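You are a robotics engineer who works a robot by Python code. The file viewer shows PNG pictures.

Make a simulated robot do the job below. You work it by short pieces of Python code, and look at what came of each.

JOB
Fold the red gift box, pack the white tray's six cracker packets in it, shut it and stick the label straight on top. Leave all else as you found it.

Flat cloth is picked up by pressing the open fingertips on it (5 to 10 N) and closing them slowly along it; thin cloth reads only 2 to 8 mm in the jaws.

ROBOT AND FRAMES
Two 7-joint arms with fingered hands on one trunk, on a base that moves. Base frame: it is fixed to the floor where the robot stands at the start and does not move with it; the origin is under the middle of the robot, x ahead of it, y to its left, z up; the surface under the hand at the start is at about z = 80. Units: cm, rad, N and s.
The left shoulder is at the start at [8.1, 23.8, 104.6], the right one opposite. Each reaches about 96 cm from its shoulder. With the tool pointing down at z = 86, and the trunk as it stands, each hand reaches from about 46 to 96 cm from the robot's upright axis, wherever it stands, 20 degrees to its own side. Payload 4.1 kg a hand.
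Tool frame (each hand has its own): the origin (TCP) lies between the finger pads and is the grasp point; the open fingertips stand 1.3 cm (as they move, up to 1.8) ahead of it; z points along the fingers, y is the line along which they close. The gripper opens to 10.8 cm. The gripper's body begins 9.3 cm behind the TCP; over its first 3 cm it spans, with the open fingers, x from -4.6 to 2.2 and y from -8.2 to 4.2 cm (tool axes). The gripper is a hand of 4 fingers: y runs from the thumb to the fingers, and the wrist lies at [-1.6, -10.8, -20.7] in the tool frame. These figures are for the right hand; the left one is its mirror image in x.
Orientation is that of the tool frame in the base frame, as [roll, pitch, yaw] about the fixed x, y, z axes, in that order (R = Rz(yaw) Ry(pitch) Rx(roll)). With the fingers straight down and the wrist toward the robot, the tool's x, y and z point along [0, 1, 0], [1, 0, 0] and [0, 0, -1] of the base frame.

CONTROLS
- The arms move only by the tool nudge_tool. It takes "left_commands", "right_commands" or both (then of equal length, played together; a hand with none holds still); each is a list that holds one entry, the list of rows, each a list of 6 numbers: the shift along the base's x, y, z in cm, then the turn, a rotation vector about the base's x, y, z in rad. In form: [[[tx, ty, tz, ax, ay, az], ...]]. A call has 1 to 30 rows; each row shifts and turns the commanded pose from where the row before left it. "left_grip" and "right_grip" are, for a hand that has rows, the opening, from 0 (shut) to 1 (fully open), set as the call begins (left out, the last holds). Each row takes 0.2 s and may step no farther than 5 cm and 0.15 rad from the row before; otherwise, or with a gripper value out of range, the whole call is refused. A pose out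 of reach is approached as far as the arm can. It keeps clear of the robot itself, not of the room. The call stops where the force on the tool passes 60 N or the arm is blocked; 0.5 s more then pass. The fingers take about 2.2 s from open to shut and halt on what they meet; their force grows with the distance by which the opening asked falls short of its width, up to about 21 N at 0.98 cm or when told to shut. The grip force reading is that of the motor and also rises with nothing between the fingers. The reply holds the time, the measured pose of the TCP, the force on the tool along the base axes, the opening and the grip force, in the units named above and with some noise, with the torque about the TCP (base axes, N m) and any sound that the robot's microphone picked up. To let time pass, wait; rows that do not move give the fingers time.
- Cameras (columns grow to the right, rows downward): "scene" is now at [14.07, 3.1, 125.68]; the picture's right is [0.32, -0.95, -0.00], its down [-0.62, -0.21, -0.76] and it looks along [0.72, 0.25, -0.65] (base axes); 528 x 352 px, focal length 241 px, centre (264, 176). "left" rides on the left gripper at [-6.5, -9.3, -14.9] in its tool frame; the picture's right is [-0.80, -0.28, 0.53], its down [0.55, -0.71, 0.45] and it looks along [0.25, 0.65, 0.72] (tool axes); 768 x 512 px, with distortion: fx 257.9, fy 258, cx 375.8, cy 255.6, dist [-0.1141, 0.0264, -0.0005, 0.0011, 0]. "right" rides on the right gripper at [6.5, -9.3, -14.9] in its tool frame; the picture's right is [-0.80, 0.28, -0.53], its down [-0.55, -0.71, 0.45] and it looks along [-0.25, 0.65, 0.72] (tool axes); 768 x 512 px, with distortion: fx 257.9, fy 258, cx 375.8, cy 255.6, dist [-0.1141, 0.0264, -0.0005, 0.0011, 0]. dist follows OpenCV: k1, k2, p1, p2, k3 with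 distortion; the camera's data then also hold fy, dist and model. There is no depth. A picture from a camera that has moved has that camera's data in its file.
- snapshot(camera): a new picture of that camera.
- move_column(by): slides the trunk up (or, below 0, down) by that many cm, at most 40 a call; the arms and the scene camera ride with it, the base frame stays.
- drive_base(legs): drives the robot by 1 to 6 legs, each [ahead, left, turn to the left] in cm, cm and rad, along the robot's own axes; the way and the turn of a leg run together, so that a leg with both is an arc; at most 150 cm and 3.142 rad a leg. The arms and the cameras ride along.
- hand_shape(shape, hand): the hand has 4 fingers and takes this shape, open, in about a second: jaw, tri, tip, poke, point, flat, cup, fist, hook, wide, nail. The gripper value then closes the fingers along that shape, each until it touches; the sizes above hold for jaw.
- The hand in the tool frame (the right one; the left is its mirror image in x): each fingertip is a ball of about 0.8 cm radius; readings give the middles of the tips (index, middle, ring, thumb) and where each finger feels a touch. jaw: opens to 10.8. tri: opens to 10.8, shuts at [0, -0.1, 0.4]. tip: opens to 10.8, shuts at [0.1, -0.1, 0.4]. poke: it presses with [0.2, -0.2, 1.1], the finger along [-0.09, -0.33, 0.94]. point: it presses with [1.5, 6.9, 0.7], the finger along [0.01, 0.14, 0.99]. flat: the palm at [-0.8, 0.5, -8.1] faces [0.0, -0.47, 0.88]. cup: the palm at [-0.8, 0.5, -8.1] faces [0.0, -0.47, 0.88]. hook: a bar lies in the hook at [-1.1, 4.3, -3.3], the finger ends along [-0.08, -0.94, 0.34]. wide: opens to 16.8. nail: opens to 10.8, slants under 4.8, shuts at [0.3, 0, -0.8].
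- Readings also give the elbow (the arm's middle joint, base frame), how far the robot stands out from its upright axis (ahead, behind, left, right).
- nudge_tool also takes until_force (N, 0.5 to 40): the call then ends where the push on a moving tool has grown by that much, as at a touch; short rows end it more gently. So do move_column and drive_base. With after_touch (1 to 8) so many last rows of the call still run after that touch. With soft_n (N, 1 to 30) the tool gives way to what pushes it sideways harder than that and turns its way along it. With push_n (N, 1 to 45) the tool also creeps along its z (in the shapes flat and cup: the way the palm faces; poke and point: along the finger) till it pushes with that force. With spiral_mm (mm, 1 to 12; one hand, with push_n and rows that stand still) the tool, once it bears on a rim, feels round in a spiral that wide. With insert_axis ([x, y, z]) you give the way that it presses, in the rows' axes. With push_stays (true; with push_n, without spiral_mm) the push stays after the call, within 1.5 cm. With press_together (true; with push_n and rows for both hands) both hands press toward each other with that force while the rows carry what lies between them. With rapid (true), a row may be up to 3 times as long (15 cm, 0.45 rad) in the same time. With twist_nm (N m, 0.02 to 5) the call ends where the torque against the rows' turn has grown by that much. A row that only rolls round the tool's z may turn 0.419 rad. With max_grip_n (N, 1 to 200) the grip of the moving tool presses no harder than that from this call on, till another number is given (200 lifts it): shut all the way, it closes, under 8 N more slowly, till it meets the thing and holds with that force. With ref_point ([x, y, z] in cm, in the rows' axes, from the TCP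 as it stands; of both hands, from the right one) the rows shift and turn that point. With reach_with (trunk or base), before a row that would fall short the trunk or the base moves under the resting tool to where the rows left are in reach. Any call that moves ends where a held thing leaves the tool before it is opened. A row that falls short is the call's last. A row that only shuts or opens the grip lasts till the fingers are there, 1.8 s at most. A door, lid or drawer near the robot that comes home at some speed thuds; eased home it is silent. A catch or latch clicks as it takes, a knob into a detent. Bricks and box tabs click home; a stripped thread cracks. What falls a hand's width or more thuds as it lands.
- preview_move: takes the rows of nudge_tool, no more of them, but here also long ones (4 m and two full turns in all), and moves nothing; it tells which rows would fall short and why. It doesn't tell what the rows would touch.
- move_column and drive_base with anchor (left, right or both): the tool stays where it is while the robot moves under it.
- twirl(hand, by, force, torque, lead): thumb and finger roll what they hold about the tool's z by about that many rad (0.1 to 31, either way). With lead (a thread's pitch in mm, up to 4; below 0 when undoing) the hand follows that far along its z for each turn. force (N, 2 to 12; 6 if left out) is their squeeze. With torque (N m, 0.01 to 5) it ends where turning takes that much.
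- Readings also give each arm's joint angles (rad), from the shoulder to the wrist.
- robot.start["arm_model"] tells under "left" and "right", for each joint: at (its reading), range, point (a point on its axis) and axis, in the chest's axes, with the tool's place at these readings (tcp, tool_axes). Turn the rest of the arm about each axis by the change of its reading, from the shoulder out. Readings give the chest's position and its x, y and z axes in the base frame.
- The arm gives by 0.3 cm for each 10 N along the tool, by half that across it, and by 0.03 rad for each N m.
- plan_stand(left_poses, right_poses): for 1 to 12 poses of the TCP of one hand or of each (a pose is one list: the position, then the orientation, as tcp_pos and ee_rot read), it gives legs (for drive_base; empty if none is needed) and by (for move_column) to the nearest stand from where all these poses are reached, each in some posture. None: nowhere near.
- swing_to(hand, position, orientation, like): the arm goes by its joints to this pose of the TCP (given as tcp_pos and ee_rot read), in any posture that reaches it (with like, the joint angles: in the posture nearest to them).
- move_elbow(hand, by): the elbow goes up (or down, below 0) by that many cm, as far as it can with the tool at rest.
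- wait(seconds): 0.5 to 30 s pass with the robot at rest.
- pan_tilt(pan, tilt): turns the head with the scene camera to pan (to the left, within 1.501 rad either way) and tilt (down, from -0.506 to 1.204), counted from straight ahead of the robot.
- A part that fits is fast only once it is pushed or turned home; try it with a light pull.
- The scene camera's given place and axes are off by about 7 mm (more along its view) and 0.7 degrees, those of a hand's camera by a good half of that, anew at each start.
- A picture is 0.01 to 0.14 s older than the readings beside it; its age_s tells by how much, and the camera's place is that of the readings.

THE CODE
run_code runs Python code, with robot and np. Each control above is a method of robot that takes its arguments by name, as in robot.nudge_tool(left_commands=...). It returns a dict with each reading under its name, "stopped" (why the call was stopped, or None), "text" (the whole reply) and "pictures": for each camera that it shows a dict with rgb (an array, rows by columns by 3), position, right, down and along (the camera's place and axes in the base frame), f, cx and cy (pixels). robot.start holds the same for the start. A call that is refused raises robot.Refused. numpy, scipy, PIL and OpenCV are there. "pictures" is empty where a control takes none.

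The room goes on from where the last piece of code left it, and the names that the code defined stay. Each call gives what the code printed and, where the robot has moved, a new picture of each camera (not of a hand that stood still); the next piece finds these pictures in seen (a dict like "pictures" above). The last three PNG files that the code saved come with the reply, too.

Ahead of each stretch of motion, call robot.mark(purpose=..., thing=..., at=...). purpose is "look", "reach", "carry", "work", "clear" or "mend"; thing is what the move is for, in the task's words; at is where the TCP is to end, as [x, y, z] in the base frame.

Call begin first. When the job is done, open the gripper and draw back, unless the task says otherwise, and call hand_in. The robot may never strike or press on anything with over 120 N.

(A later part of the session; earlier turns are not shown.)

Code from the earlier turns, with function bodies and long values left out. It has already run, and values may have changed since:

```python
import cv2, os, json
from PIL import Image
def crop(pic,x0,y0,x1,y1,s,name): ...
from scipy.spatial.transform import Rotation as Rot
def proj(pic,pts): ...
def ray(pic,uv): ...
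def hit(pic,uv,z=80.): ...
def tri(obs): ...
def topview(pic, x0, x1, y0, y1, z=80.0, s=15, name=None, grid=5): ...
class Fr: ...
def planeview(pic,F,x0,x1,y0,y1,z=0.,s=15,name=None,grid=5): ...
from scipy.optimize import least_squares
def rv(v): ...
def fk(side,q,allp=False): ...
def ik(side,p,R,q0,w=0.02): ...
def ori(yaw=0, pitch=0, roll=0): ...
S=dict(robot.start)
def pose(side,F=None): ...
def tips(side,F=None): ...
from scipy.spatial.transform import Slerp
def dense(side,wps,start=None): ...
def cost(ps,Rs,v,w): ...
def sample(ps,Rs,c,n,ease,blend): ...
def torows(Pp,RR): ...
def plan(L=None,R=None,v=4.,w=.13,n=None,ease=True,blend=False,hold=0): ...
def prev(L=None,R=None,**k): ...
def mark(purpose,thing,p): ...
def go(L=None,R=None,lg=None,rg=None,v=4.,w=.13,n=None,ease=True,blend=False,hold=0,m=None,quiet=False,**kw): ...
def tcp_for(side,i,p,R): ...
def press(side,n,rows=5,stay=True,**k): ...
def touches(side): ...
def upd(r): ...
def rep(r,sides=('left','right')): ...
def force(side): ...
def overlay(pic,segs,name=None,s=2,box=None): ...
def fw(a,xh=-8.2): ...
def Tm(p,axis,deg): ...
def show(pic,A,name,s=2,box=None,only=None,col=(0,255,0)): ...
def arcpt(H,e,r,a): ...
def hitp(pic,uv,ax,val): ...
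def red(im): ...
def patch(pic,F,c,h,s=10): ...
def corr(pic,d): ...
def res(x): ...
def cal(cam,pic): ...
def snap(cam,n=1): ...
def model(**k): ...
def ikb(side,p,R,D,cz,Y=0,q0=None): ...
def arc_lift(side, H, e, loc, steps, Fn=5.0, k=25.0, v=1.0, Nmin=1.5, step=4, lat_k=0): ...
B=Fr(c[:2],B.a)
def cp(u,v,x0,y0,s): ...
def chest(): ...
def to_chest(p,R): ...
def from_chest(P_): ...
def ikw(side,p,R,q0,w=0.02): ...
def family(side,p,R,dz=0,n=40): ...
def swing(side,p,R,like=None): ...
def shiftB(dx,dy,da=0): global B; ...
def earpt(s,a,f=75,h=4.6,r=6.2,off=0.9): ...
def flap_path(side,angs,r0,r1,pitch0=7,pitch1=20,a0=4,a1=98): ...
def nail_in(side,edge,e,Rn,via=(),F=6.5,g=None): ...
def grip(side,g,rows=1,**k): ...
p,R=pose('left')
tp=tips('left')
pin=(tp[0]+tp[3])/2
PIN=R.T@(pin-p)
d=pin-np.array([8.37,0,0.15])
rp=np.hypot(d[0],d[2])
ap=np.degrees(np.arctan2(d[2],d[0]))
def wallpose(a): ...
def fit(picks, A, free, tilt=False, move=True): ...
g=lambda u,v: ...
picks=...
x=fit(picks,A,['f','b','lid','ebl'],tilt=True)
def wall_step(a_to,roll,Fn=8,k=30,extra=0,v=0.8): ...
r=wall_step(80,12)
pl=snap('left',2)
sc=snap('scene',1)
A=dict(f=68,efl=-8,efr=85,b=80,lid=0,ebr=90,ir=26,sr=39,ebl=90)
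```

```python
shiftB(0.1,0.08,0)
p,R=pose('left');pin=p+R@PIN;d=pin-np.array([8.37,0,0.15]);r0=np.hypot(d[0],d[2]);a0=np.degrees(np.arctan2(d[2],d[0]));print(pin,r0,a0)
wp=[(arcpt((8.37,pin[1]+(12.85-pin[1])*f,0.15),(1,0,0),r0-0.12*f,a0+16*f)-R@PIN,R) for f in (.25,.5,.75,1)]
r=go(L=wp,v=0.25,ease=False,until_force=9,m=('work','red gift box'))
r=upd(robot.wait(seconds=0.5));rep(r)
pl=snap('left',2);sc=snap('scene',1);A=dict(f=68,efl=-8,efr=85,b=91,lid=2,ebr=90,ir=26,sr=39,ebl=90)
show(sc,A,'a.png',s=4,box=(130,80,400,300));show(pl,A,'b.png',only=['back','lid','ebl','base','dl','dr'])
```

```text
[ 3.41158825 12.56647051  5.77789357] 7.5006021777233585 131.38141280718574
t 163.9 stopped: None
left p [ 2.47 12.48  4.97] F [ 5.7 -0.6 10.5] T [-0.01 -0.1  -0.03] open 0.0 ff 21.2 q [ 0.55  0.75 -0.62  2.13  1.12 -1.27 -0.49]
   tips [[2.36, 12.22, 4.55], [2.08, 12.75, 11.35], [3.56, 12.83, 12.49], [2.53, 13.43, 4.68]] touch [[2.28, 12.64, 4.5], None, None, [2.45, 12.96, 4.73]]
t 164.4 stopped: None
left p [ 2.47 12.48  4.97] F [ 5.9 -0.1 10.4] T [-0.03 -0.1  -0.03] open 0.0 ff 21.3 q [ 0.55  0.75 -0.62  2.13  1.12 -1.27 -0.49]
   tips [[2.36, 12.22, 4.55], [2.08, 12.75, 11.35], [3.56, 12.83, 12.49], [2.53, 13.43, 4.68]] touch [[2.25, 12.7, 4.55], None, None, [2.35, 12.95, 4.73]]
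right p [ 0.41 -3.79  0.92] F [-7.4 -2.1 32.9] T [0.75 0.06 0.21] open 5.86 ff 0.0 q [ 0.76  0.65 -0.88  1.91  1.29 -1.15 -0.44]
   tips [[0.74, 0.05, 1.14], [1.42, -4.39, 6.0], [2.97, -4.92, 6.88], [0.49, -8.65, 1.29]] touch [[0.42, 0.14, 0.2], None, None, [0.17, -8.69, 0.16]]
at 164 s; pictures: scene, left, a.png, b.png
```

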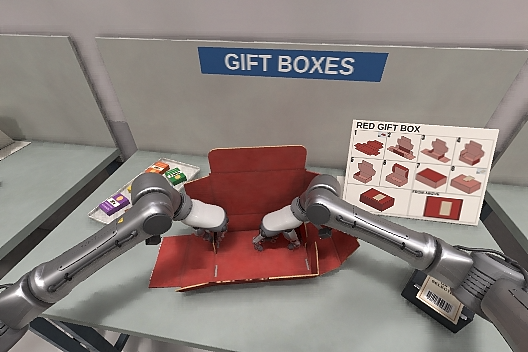

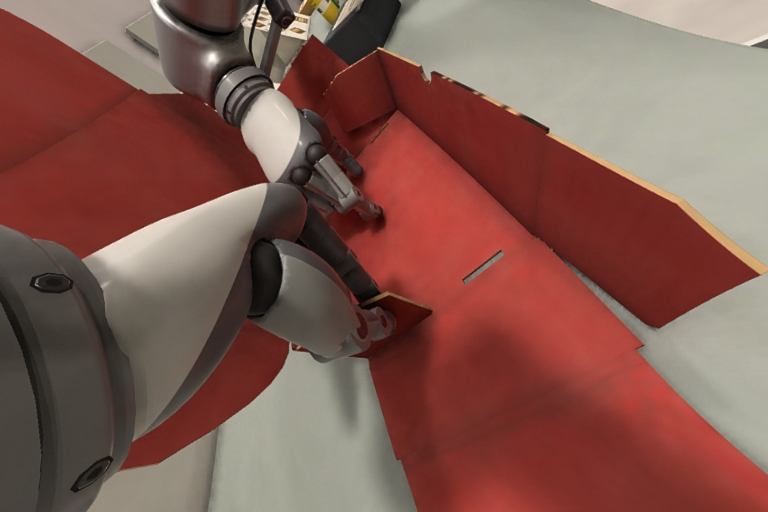

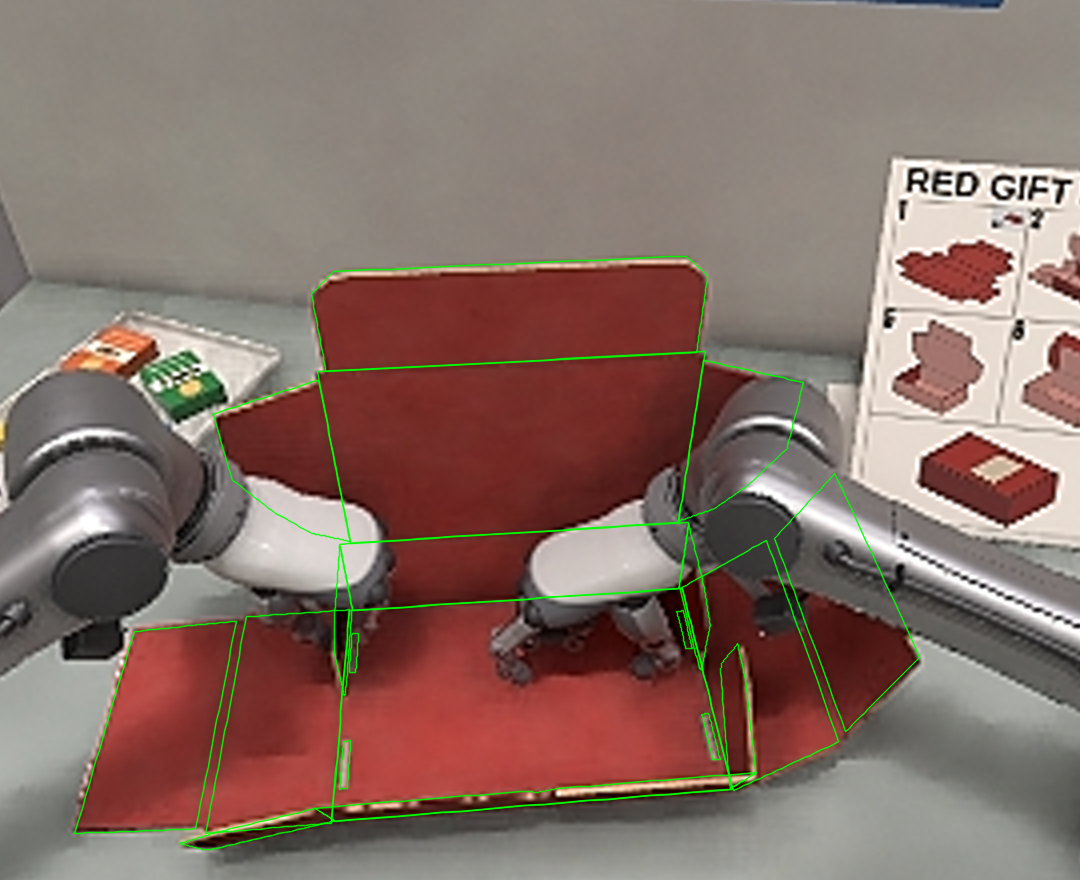

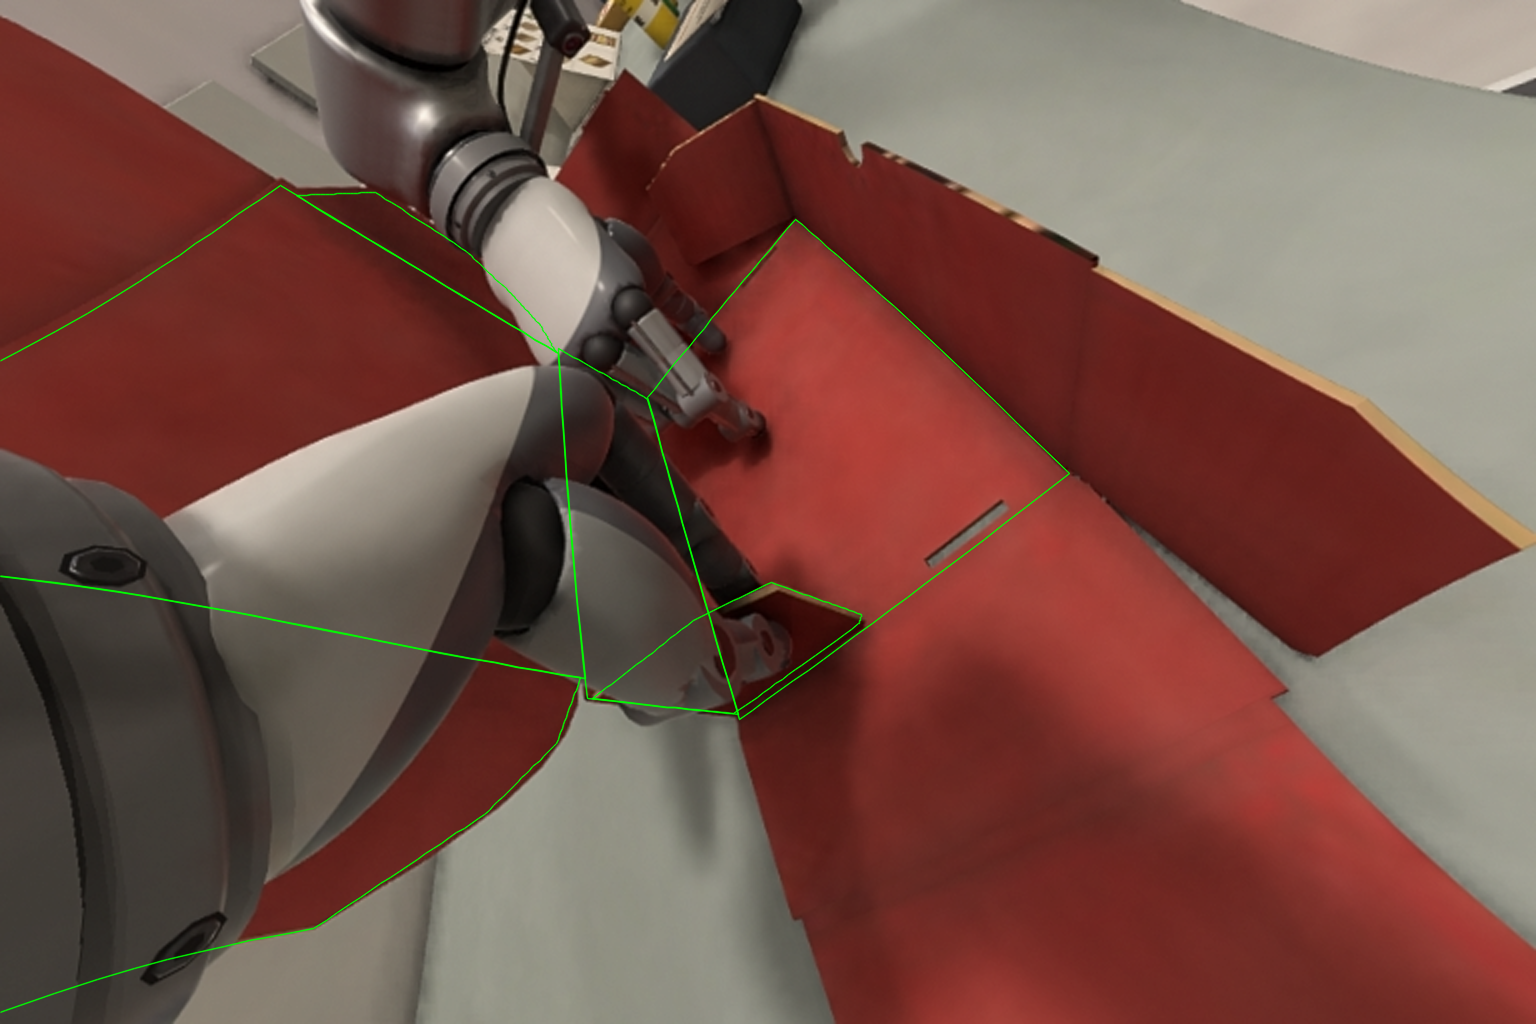

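```python
p,R=pose('right');pL,RL=pose('left')
Rw=[(p+[-0.3,0,3],None),((-1.3,-6,14),ori(90,3)),((-1.5,-18,19),ori(90,12)),((-1.5,-29,16.5),ori(90,24))]
prev(R=Rw,blend=True)
r=go([(pL+[0.15,0.05,-0.03],None)],Rw[:1],v=1.0,m=('clear','red gift box'),quiet=True)
r=go(R=Rw[1:],v=3.5,blend=True,rg=1.0,m=('reach','red gift box'),quiet=True)
r=upd(robot.hand_shape(shape='jaw',hand='right'));rep(r);print(S['right_fingertips'],B.b(S['right_elbow']))
pl=snap('left',2);pr=snap('right',2);A=dict(f=68,efl=-8,efr=85,b=91,lid=1.5,ebr=90,ir=26,sr=39,ebl=90)
show(pr,A,'a.png');show(pl,A,'b.png',box=(200,0,560,260),s=4)
```

```text
11 rows: every row is in reach
right fingertips at the last pose, as now bent (base frame): [[82.6, -6.8, 96.6], [85.7, -11.9, 99.6], [87.5, -11.9, 100.3], [86.0, -14.3, 93.6]]
t 171.2 stopped: None
left p [ 2.57 12.49  4.89] F [-0.8 -0.  10.5] T [ 0.02 -0.05  0.03] open 0.07 ff 21.2 q [ 0.56  0.76 -0.62  2.13  1.12 -1.27 -0.49]
   tips [[2.46, 12.23, 4.47], [2.24, 12.75, 11.27], [3.72, 12.83, 12.4], [2.56, 13.65, 4.68]] touch [[2.43, 12.69, 4.5], None, None, [2.51, 12.98, 4.66]]
right p [ -1.27 -28.91  16.36] F [-0.2 -0.2  0.2] T [0.01 0.01 0.  ] open 10.17 ff 0.1 q [ 0.56  1.07 -0.24  1.74  2.18 -1.44 -1.06]
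   tips [[-2.09, -23.13, 18.64], [-0.28, -23.59, 18.39], [1.46, -23.94, 18.28], [-0.54, -34.34, 13.65]] touch None
[[0.82, 6.2, 0.28], [-0.99, 5.68, 0.32], [-2.73, 5.32, 0.27], [-0.73, -6.07, 0.25]] [-33.20877172 -52.94648999  25.04      ]
at 171 s; pictures: scene, right, a.png, b.png
```

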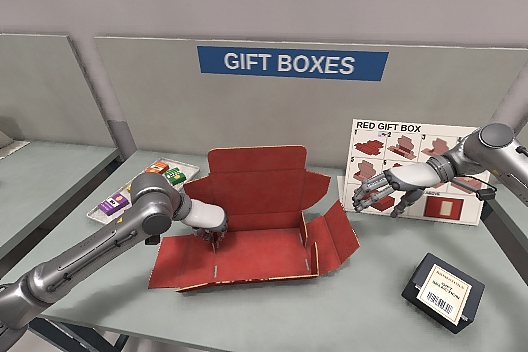

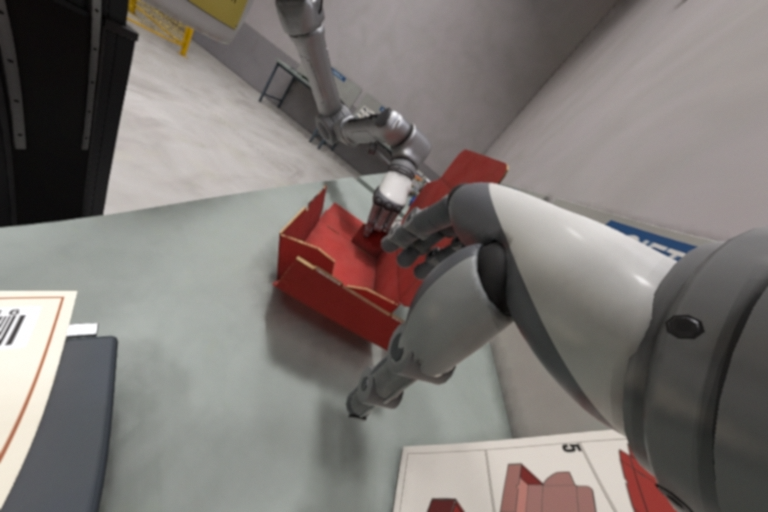

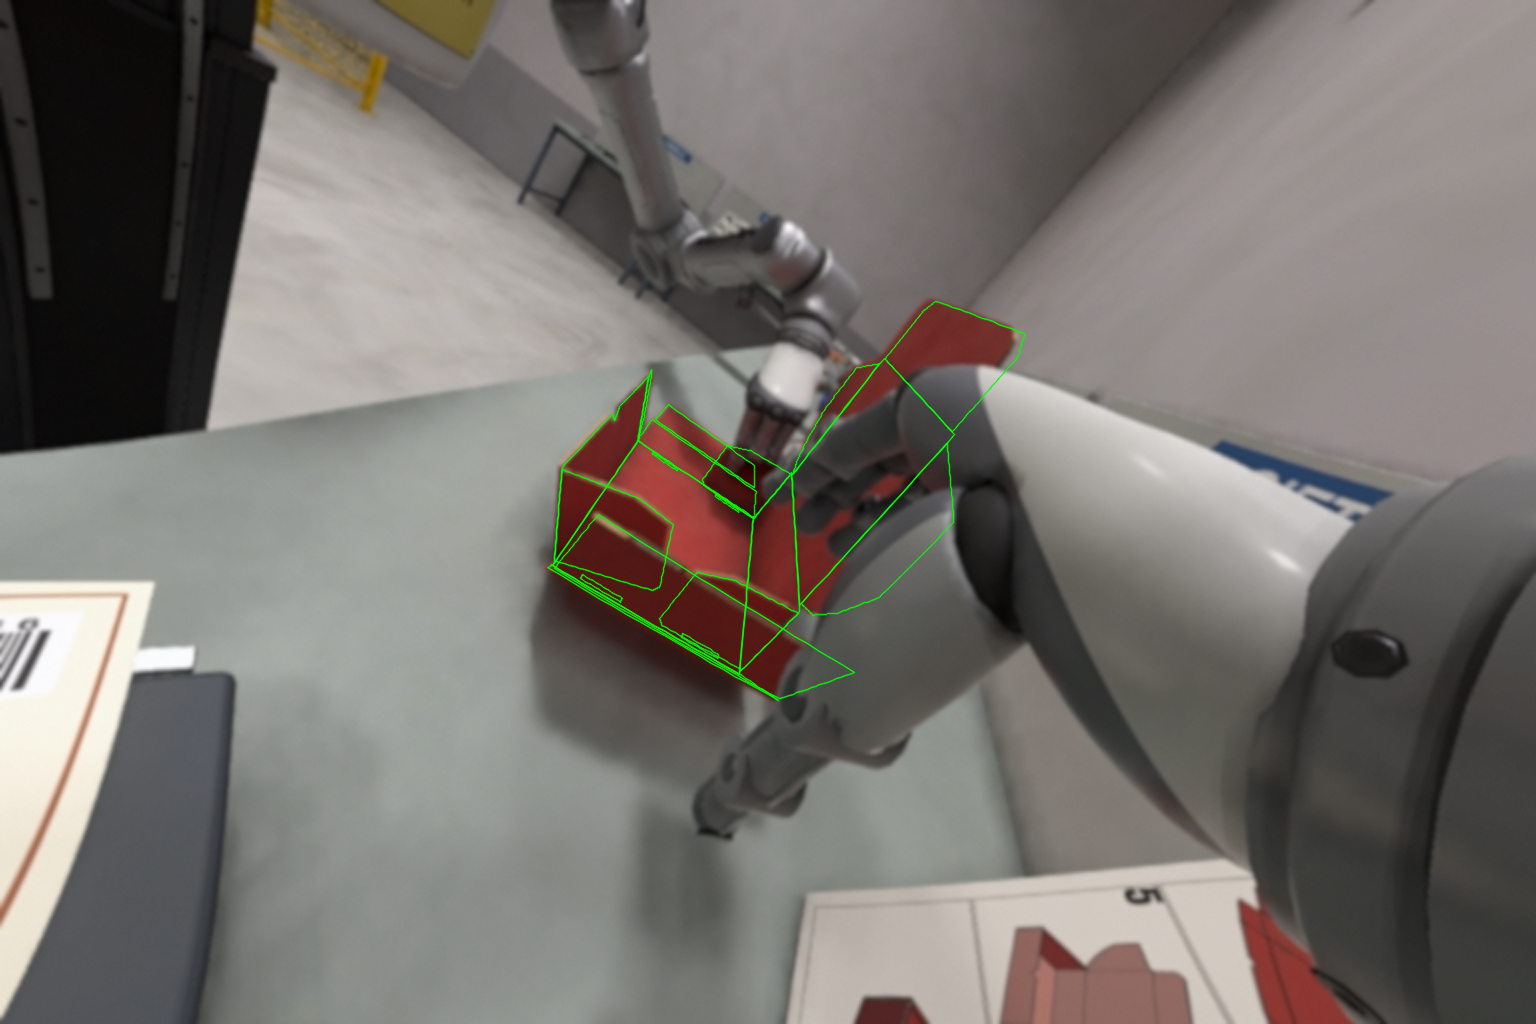

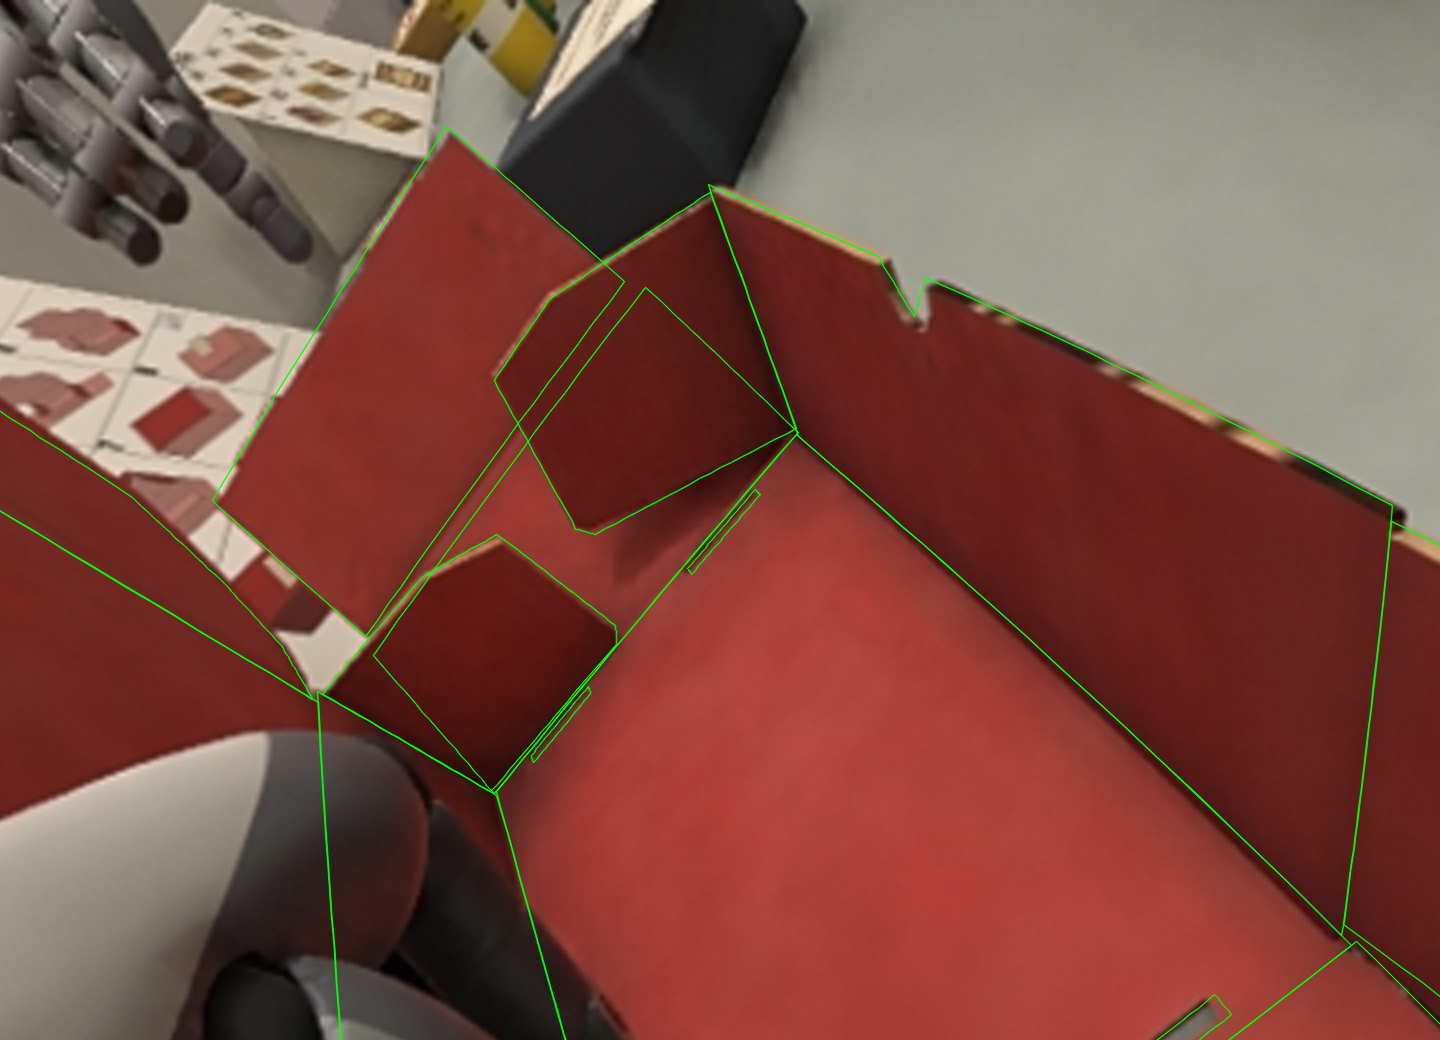

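```python
def rollpt(dl,d,off=0.85):
    a=np.radians(dl);h2=np.array([0.69*np.sin(a/2),8.05+0.69*np.cos(a/2)])
    return h2+d*np.array([np.sin(a),np.cos(a)])+off*np.array([-np.cos(a),np.sin(a)])
def jawpose(side,YZ,pitch,op=10.8,x=-1.4):
    s=1 if side=='left' else -1;R_=ori(-s*90,pitch,0);f=np.array([0,(op+1.5)/2,0.38])
    return (np.array([x,s*(13.05-YZ[0]),YZ[1]])-R_@f,R_)
pol=lambda r_,a:np.array([-r_*np.cos(np.radians(a)),0.15+r_*np.sin(np.radians(a))])
st1=[((-12.3,14.5),27),((-12.2,11.3),28),((-10.8,10.0),28)]+[(pol(13.95-0.85*(a-48)/53,a),28-6*(a-48)/53) for a in (48,58,68,78,88,98)]
wp=[jawpose('right',yz,pt_) for yz,pt_ in st1]
prev(R=wp,v=1.6)
r=go(R=wp,v=1.6,rg=1.0,hold=2,m=('work','red gift box'));rep(r,('left',))
pl=snap('left',1);pr=snap('right',1);A=dict(f=68,efl=-8,efr=90,b=91,lid=1.5,ebr=90,ir=48,sr=84,ebl=90)
show(pr,A,'a.png',only=['sr','ir','efr','ebr']);show(pl,A,'b.png',box=(200,0,560,260),s=4,only=['sr','ir','efr','ebr'])
```

```text
16 rows: every row is in reach
right fingertips at the last pose, as now bent (base frame): [[76.6, 6.2, 93.3], [78.4, 6.6, 93.1], [80.2, 6.9, 93.3], [82.1, -3.9, 88.8]]
t 175.4 stopped: None
right p [ -1.52 -18.2   11.61] F [-10.2 -38.8   3.1] T [ 1.28 -0.3   0.46] open 10.44 ff 0.1 q [ 0.55  0.93 -0.39  1.92  1.98 -1.23 -0.94]
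   tips [[-2.37, -12.58, 13.69], [-0.65, -12.6, 13.61], [1.18, -12.44, 14.24], [-0.75, -23.63, 8.9]] touch [[-2.11, -11.84, 13.55], [-0.76, -11.75, 15.48], [1.16, -11.78, 13.94], None]
t 175.4 stopped: None
left p [ 3.  13.3  5.2] F [ 8.9 28.6 20.7] T [ 0.39 -0.18  0.61] open 0.16 ff 21.0 q [ 0.56  0.77 -0.61  2.13  1.1  -1.28 -0.48]
   tips [[2.87, 13.33, 4.86], [2.58, 13.42, 11.58], [4.06, 13.52, 12.73], [3.19, 15.5, 4.75]] touch [[2.6, 13.62, 4.91], None, None, [3.62, 15.2, 4.9]]
at 175 s; pictures: scene, right, left, a.png, b.png
```

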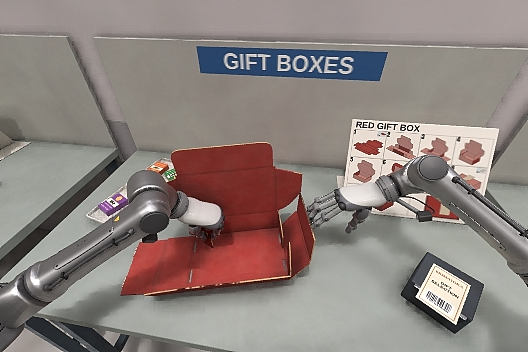

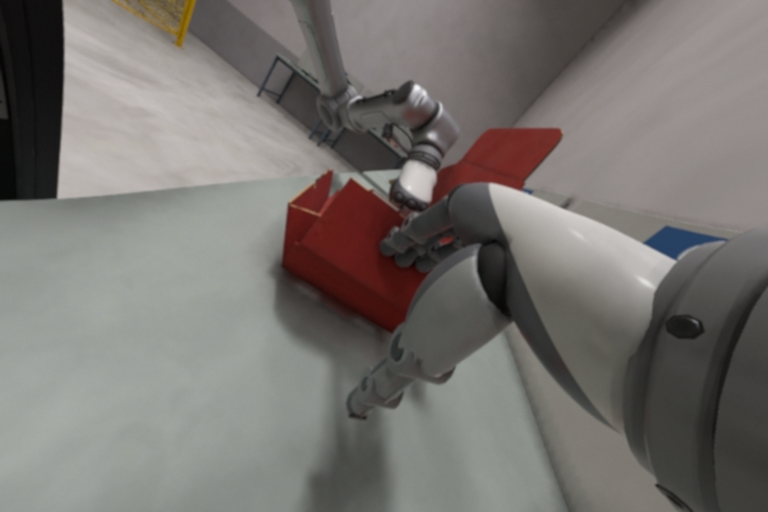

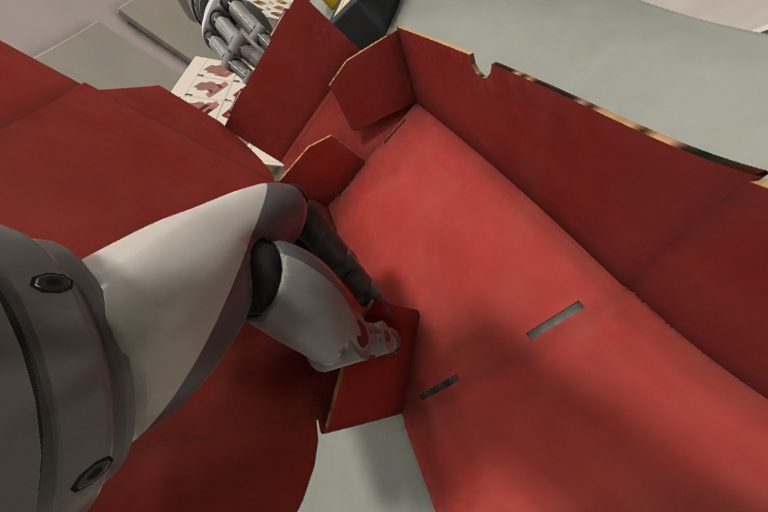

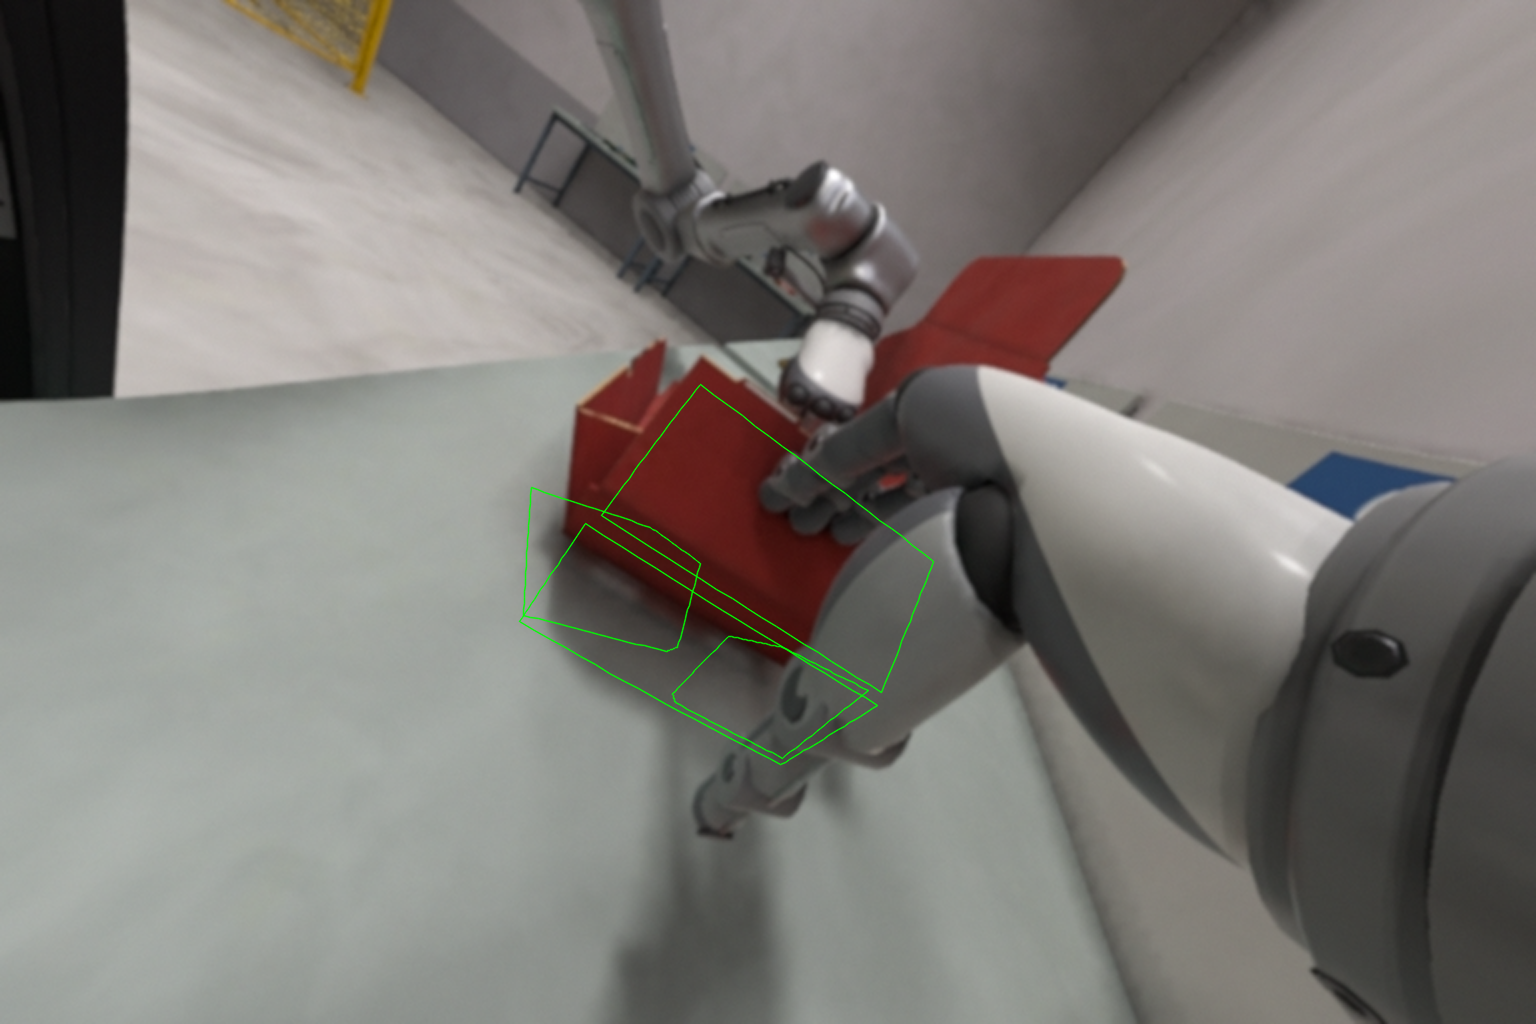

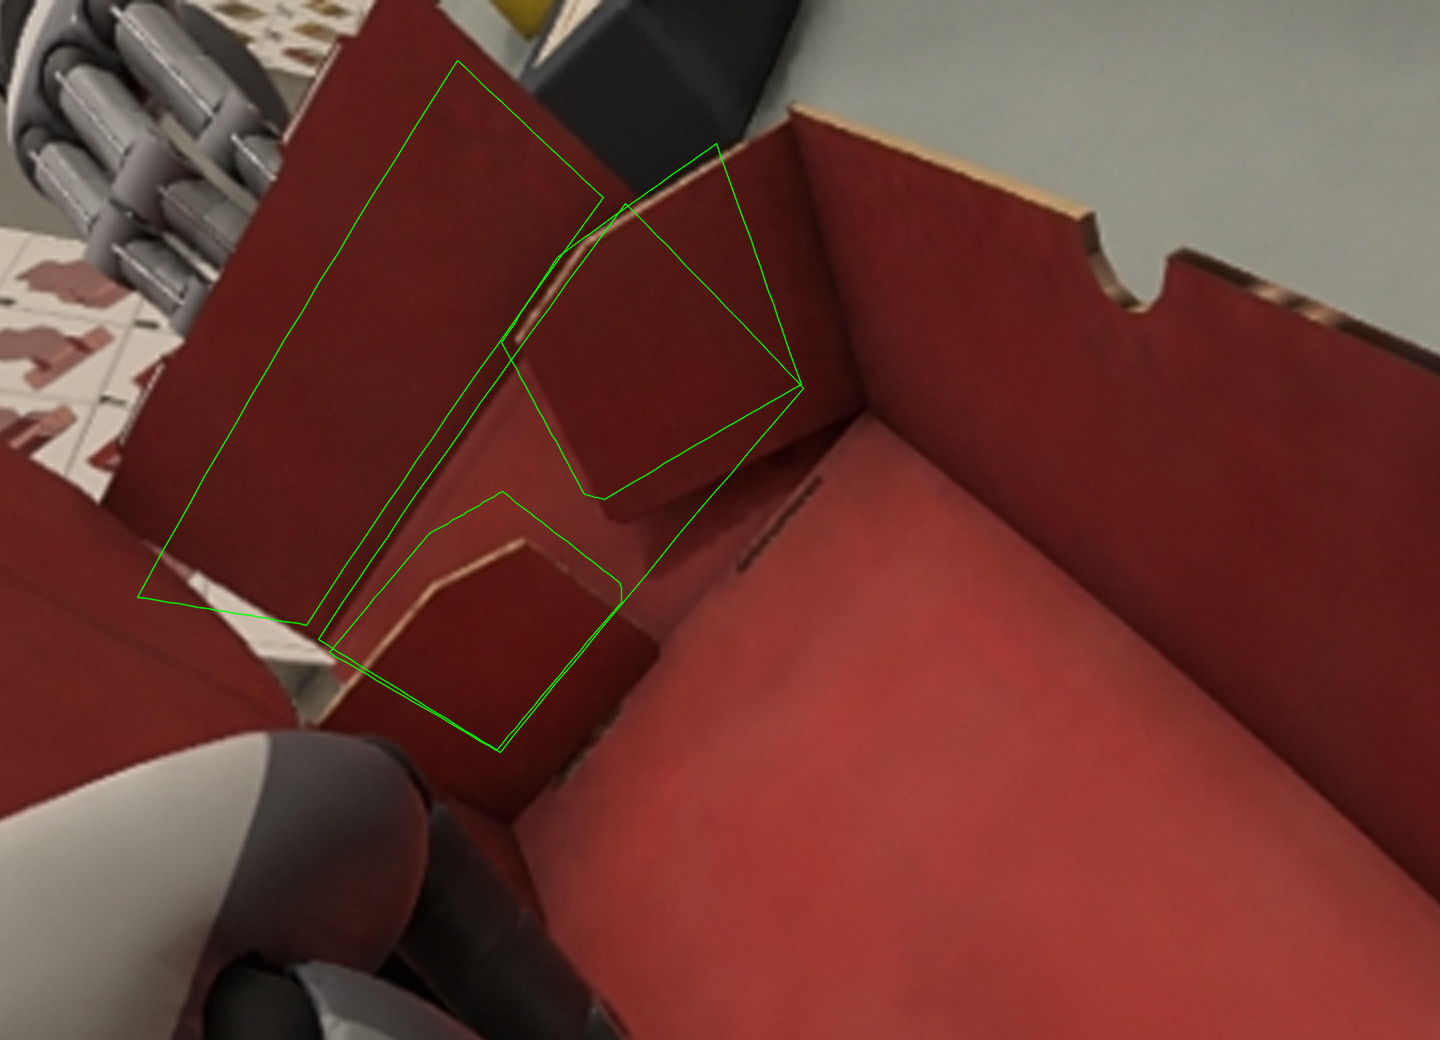

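```python
pl=snap('left',3);sc=snap('scene',4)
crop(pl,150,30,400,230,5,'a.png');crop(sc,110,130,380,310,5,'b.png')
picks=[(pl,(439,387),'slotl4','c'),(pl,(555,320),'slotl-4','c'),(pl,(395,131),'slotr-4','c'),(pl,(398,27),'front',1),(pl,(764,174),'front',5),(pl,(417,103),'base',0),(pl,(403,413),'base',2),(pl,(321,433),'back',2),(pl,(83,83),'lid',1),(pl,(160,88),'dr',4),(pl,(418,311),'ebl',2),(pl,(283,166),'sr',2),(pl,(360,50),'ir',0),(pl,(331,135),'ebr',3),
(sc,(121,295),'il',1),(sc,(139,243),'il',2),(sc,(302,174),'dr',4),(sc,(273,166),'lid',1),(sc,(192,276),'slotl-4','c')]
x=fit(picks,A,['f','b','lid','ebl','sr','ir','dr','ebr'],tilt=True)
```

```text
shift [-0.81  6.41] turn 0.77 z 0.63 tilt [-2.6 -0.6] {'f': np.float64(67.0), 'b': np.float64(90.9), 'lid': np.float64(0.8), 'ebl': np.float64(136.7), 'sr': np.float64(51.5), 'ir': np.float64(12.3), 'dr': np.float64(-0.4), 'ebr': np.float64(93.3)}
[[-0.2, 0.6], [-0.3, 1.1], [0.4, 0.8], [0.0, -1.3], [-0.3, -0.4], [0.3, 0.1], [0.1, 2.4], [0.7, -0.2], [0.7, 0.2], [-3.6, -0.8], [0.1, -0.4], [0.2, -0.1], [0.5, -0.5], [-0.7, 0.2], [-0.1, 1.5], [0.5, 0.6], [0.0, -1.3], [1.8, 0.1], [-1.6, 0.1]]
at 175 s; pictures: a.png, b.png
```

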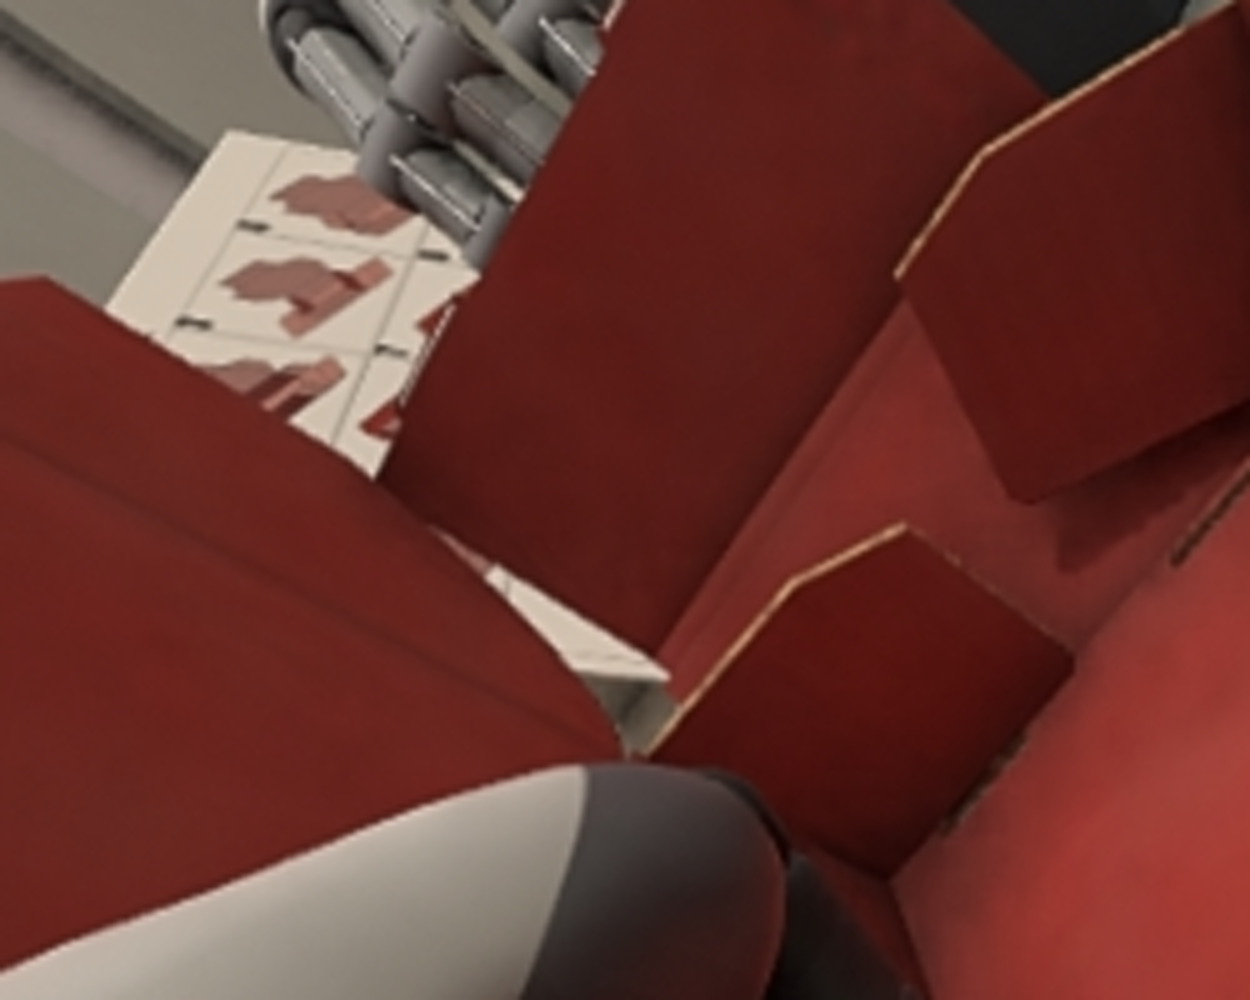

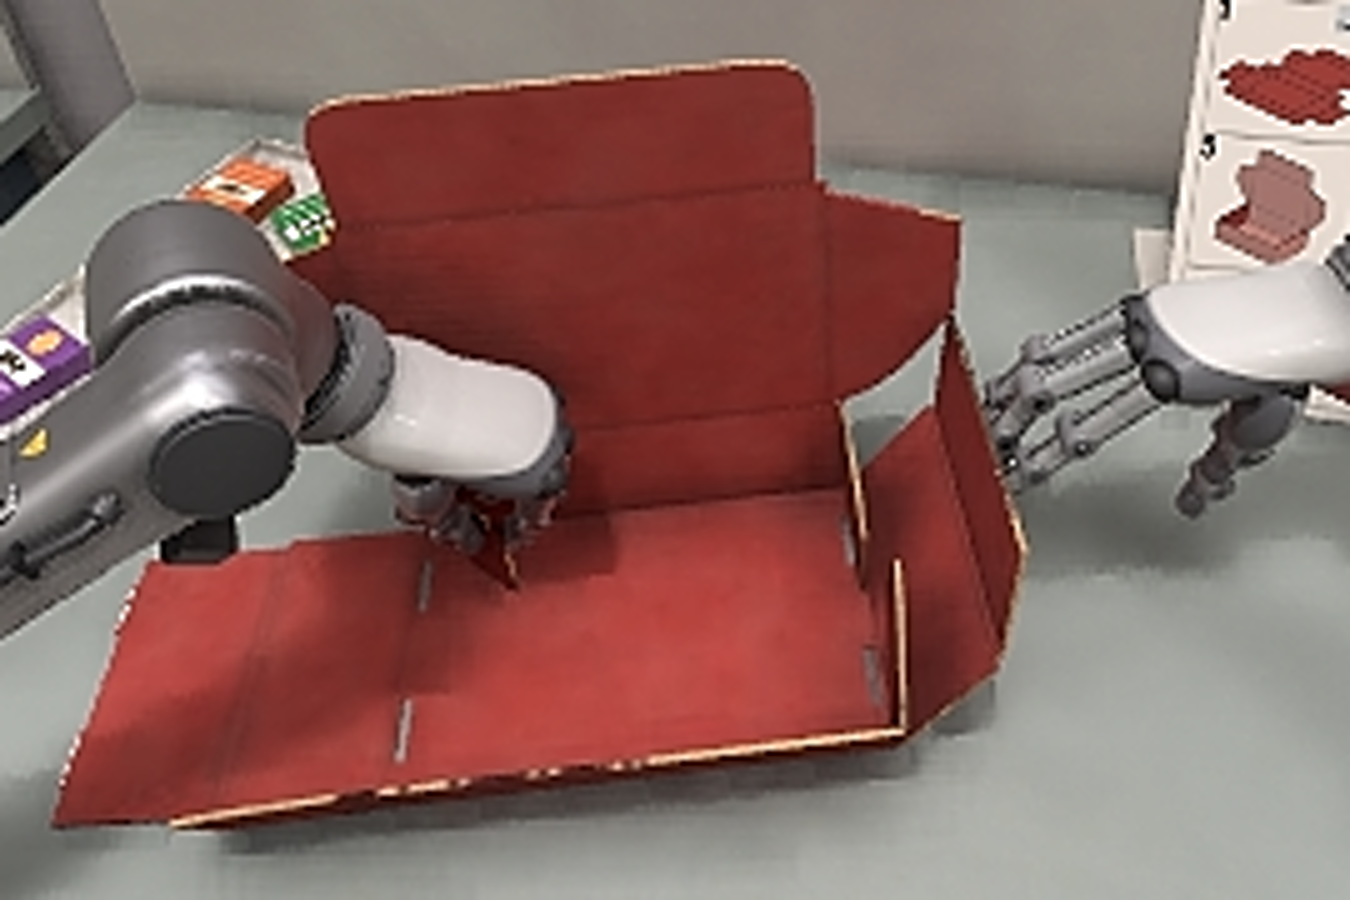

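```python
p,R=pose('right')
r=go(R=[(p+[0,-1.5,-0.3],None),(p+[0,-4,-1.0],None),(p+[0,-8.5,-2.2],None)],v=1.0,hold=2,m=('mend','red gift box'));rep(r,('left',))
pl=snap('left',2);sc=snap('scene',3)
Image.fromarray(cv2.resize(pl['rgb'],None,fx=2,fy=2,interpolation=cv2.INTER_CUBIC)).save('a.png');crop(sc,80,130,380,310,5,'b.png')
```

```text
t 179.1 stopped: None
right p [ -1.39 -25.48   9.04] F [-0.6  0.  -0.3] T [-0.01  0.04 -0.02] open 10.47 ff 0.0 q [ 0.5   0.99 -0.33  1.78  2.04 -1.34 -1.1 ]
   tips [[-2.35, -19.7, 11.04], [-0.38, -19.62, 11.16], [1.39, -19.66, 11.46], [-0.69, -31.0, 6.5]] touch None
t 179.1 stopped: None
left p [ 2.53 12.68  4.74] F [-0.4  2.9  8.3] T [ 0.05 -0.03  0.11] open 0.04 ff 20.9 q [ 0.55  0.76 -0.62  2.13  1.12 -1.27 -0.49]
   tips [[2.3, 12.58, 4.35], [2.2, 12.93, 11.12], [3.68, 13.02, 12.25], [2.62, 14.2, 4.35]] touch [[2.13, 12.93, 4.32], None, None, [2.83, 13.7, 4.45]]
at 179 s; pictures: scene, right, left, a.png, b.png
```

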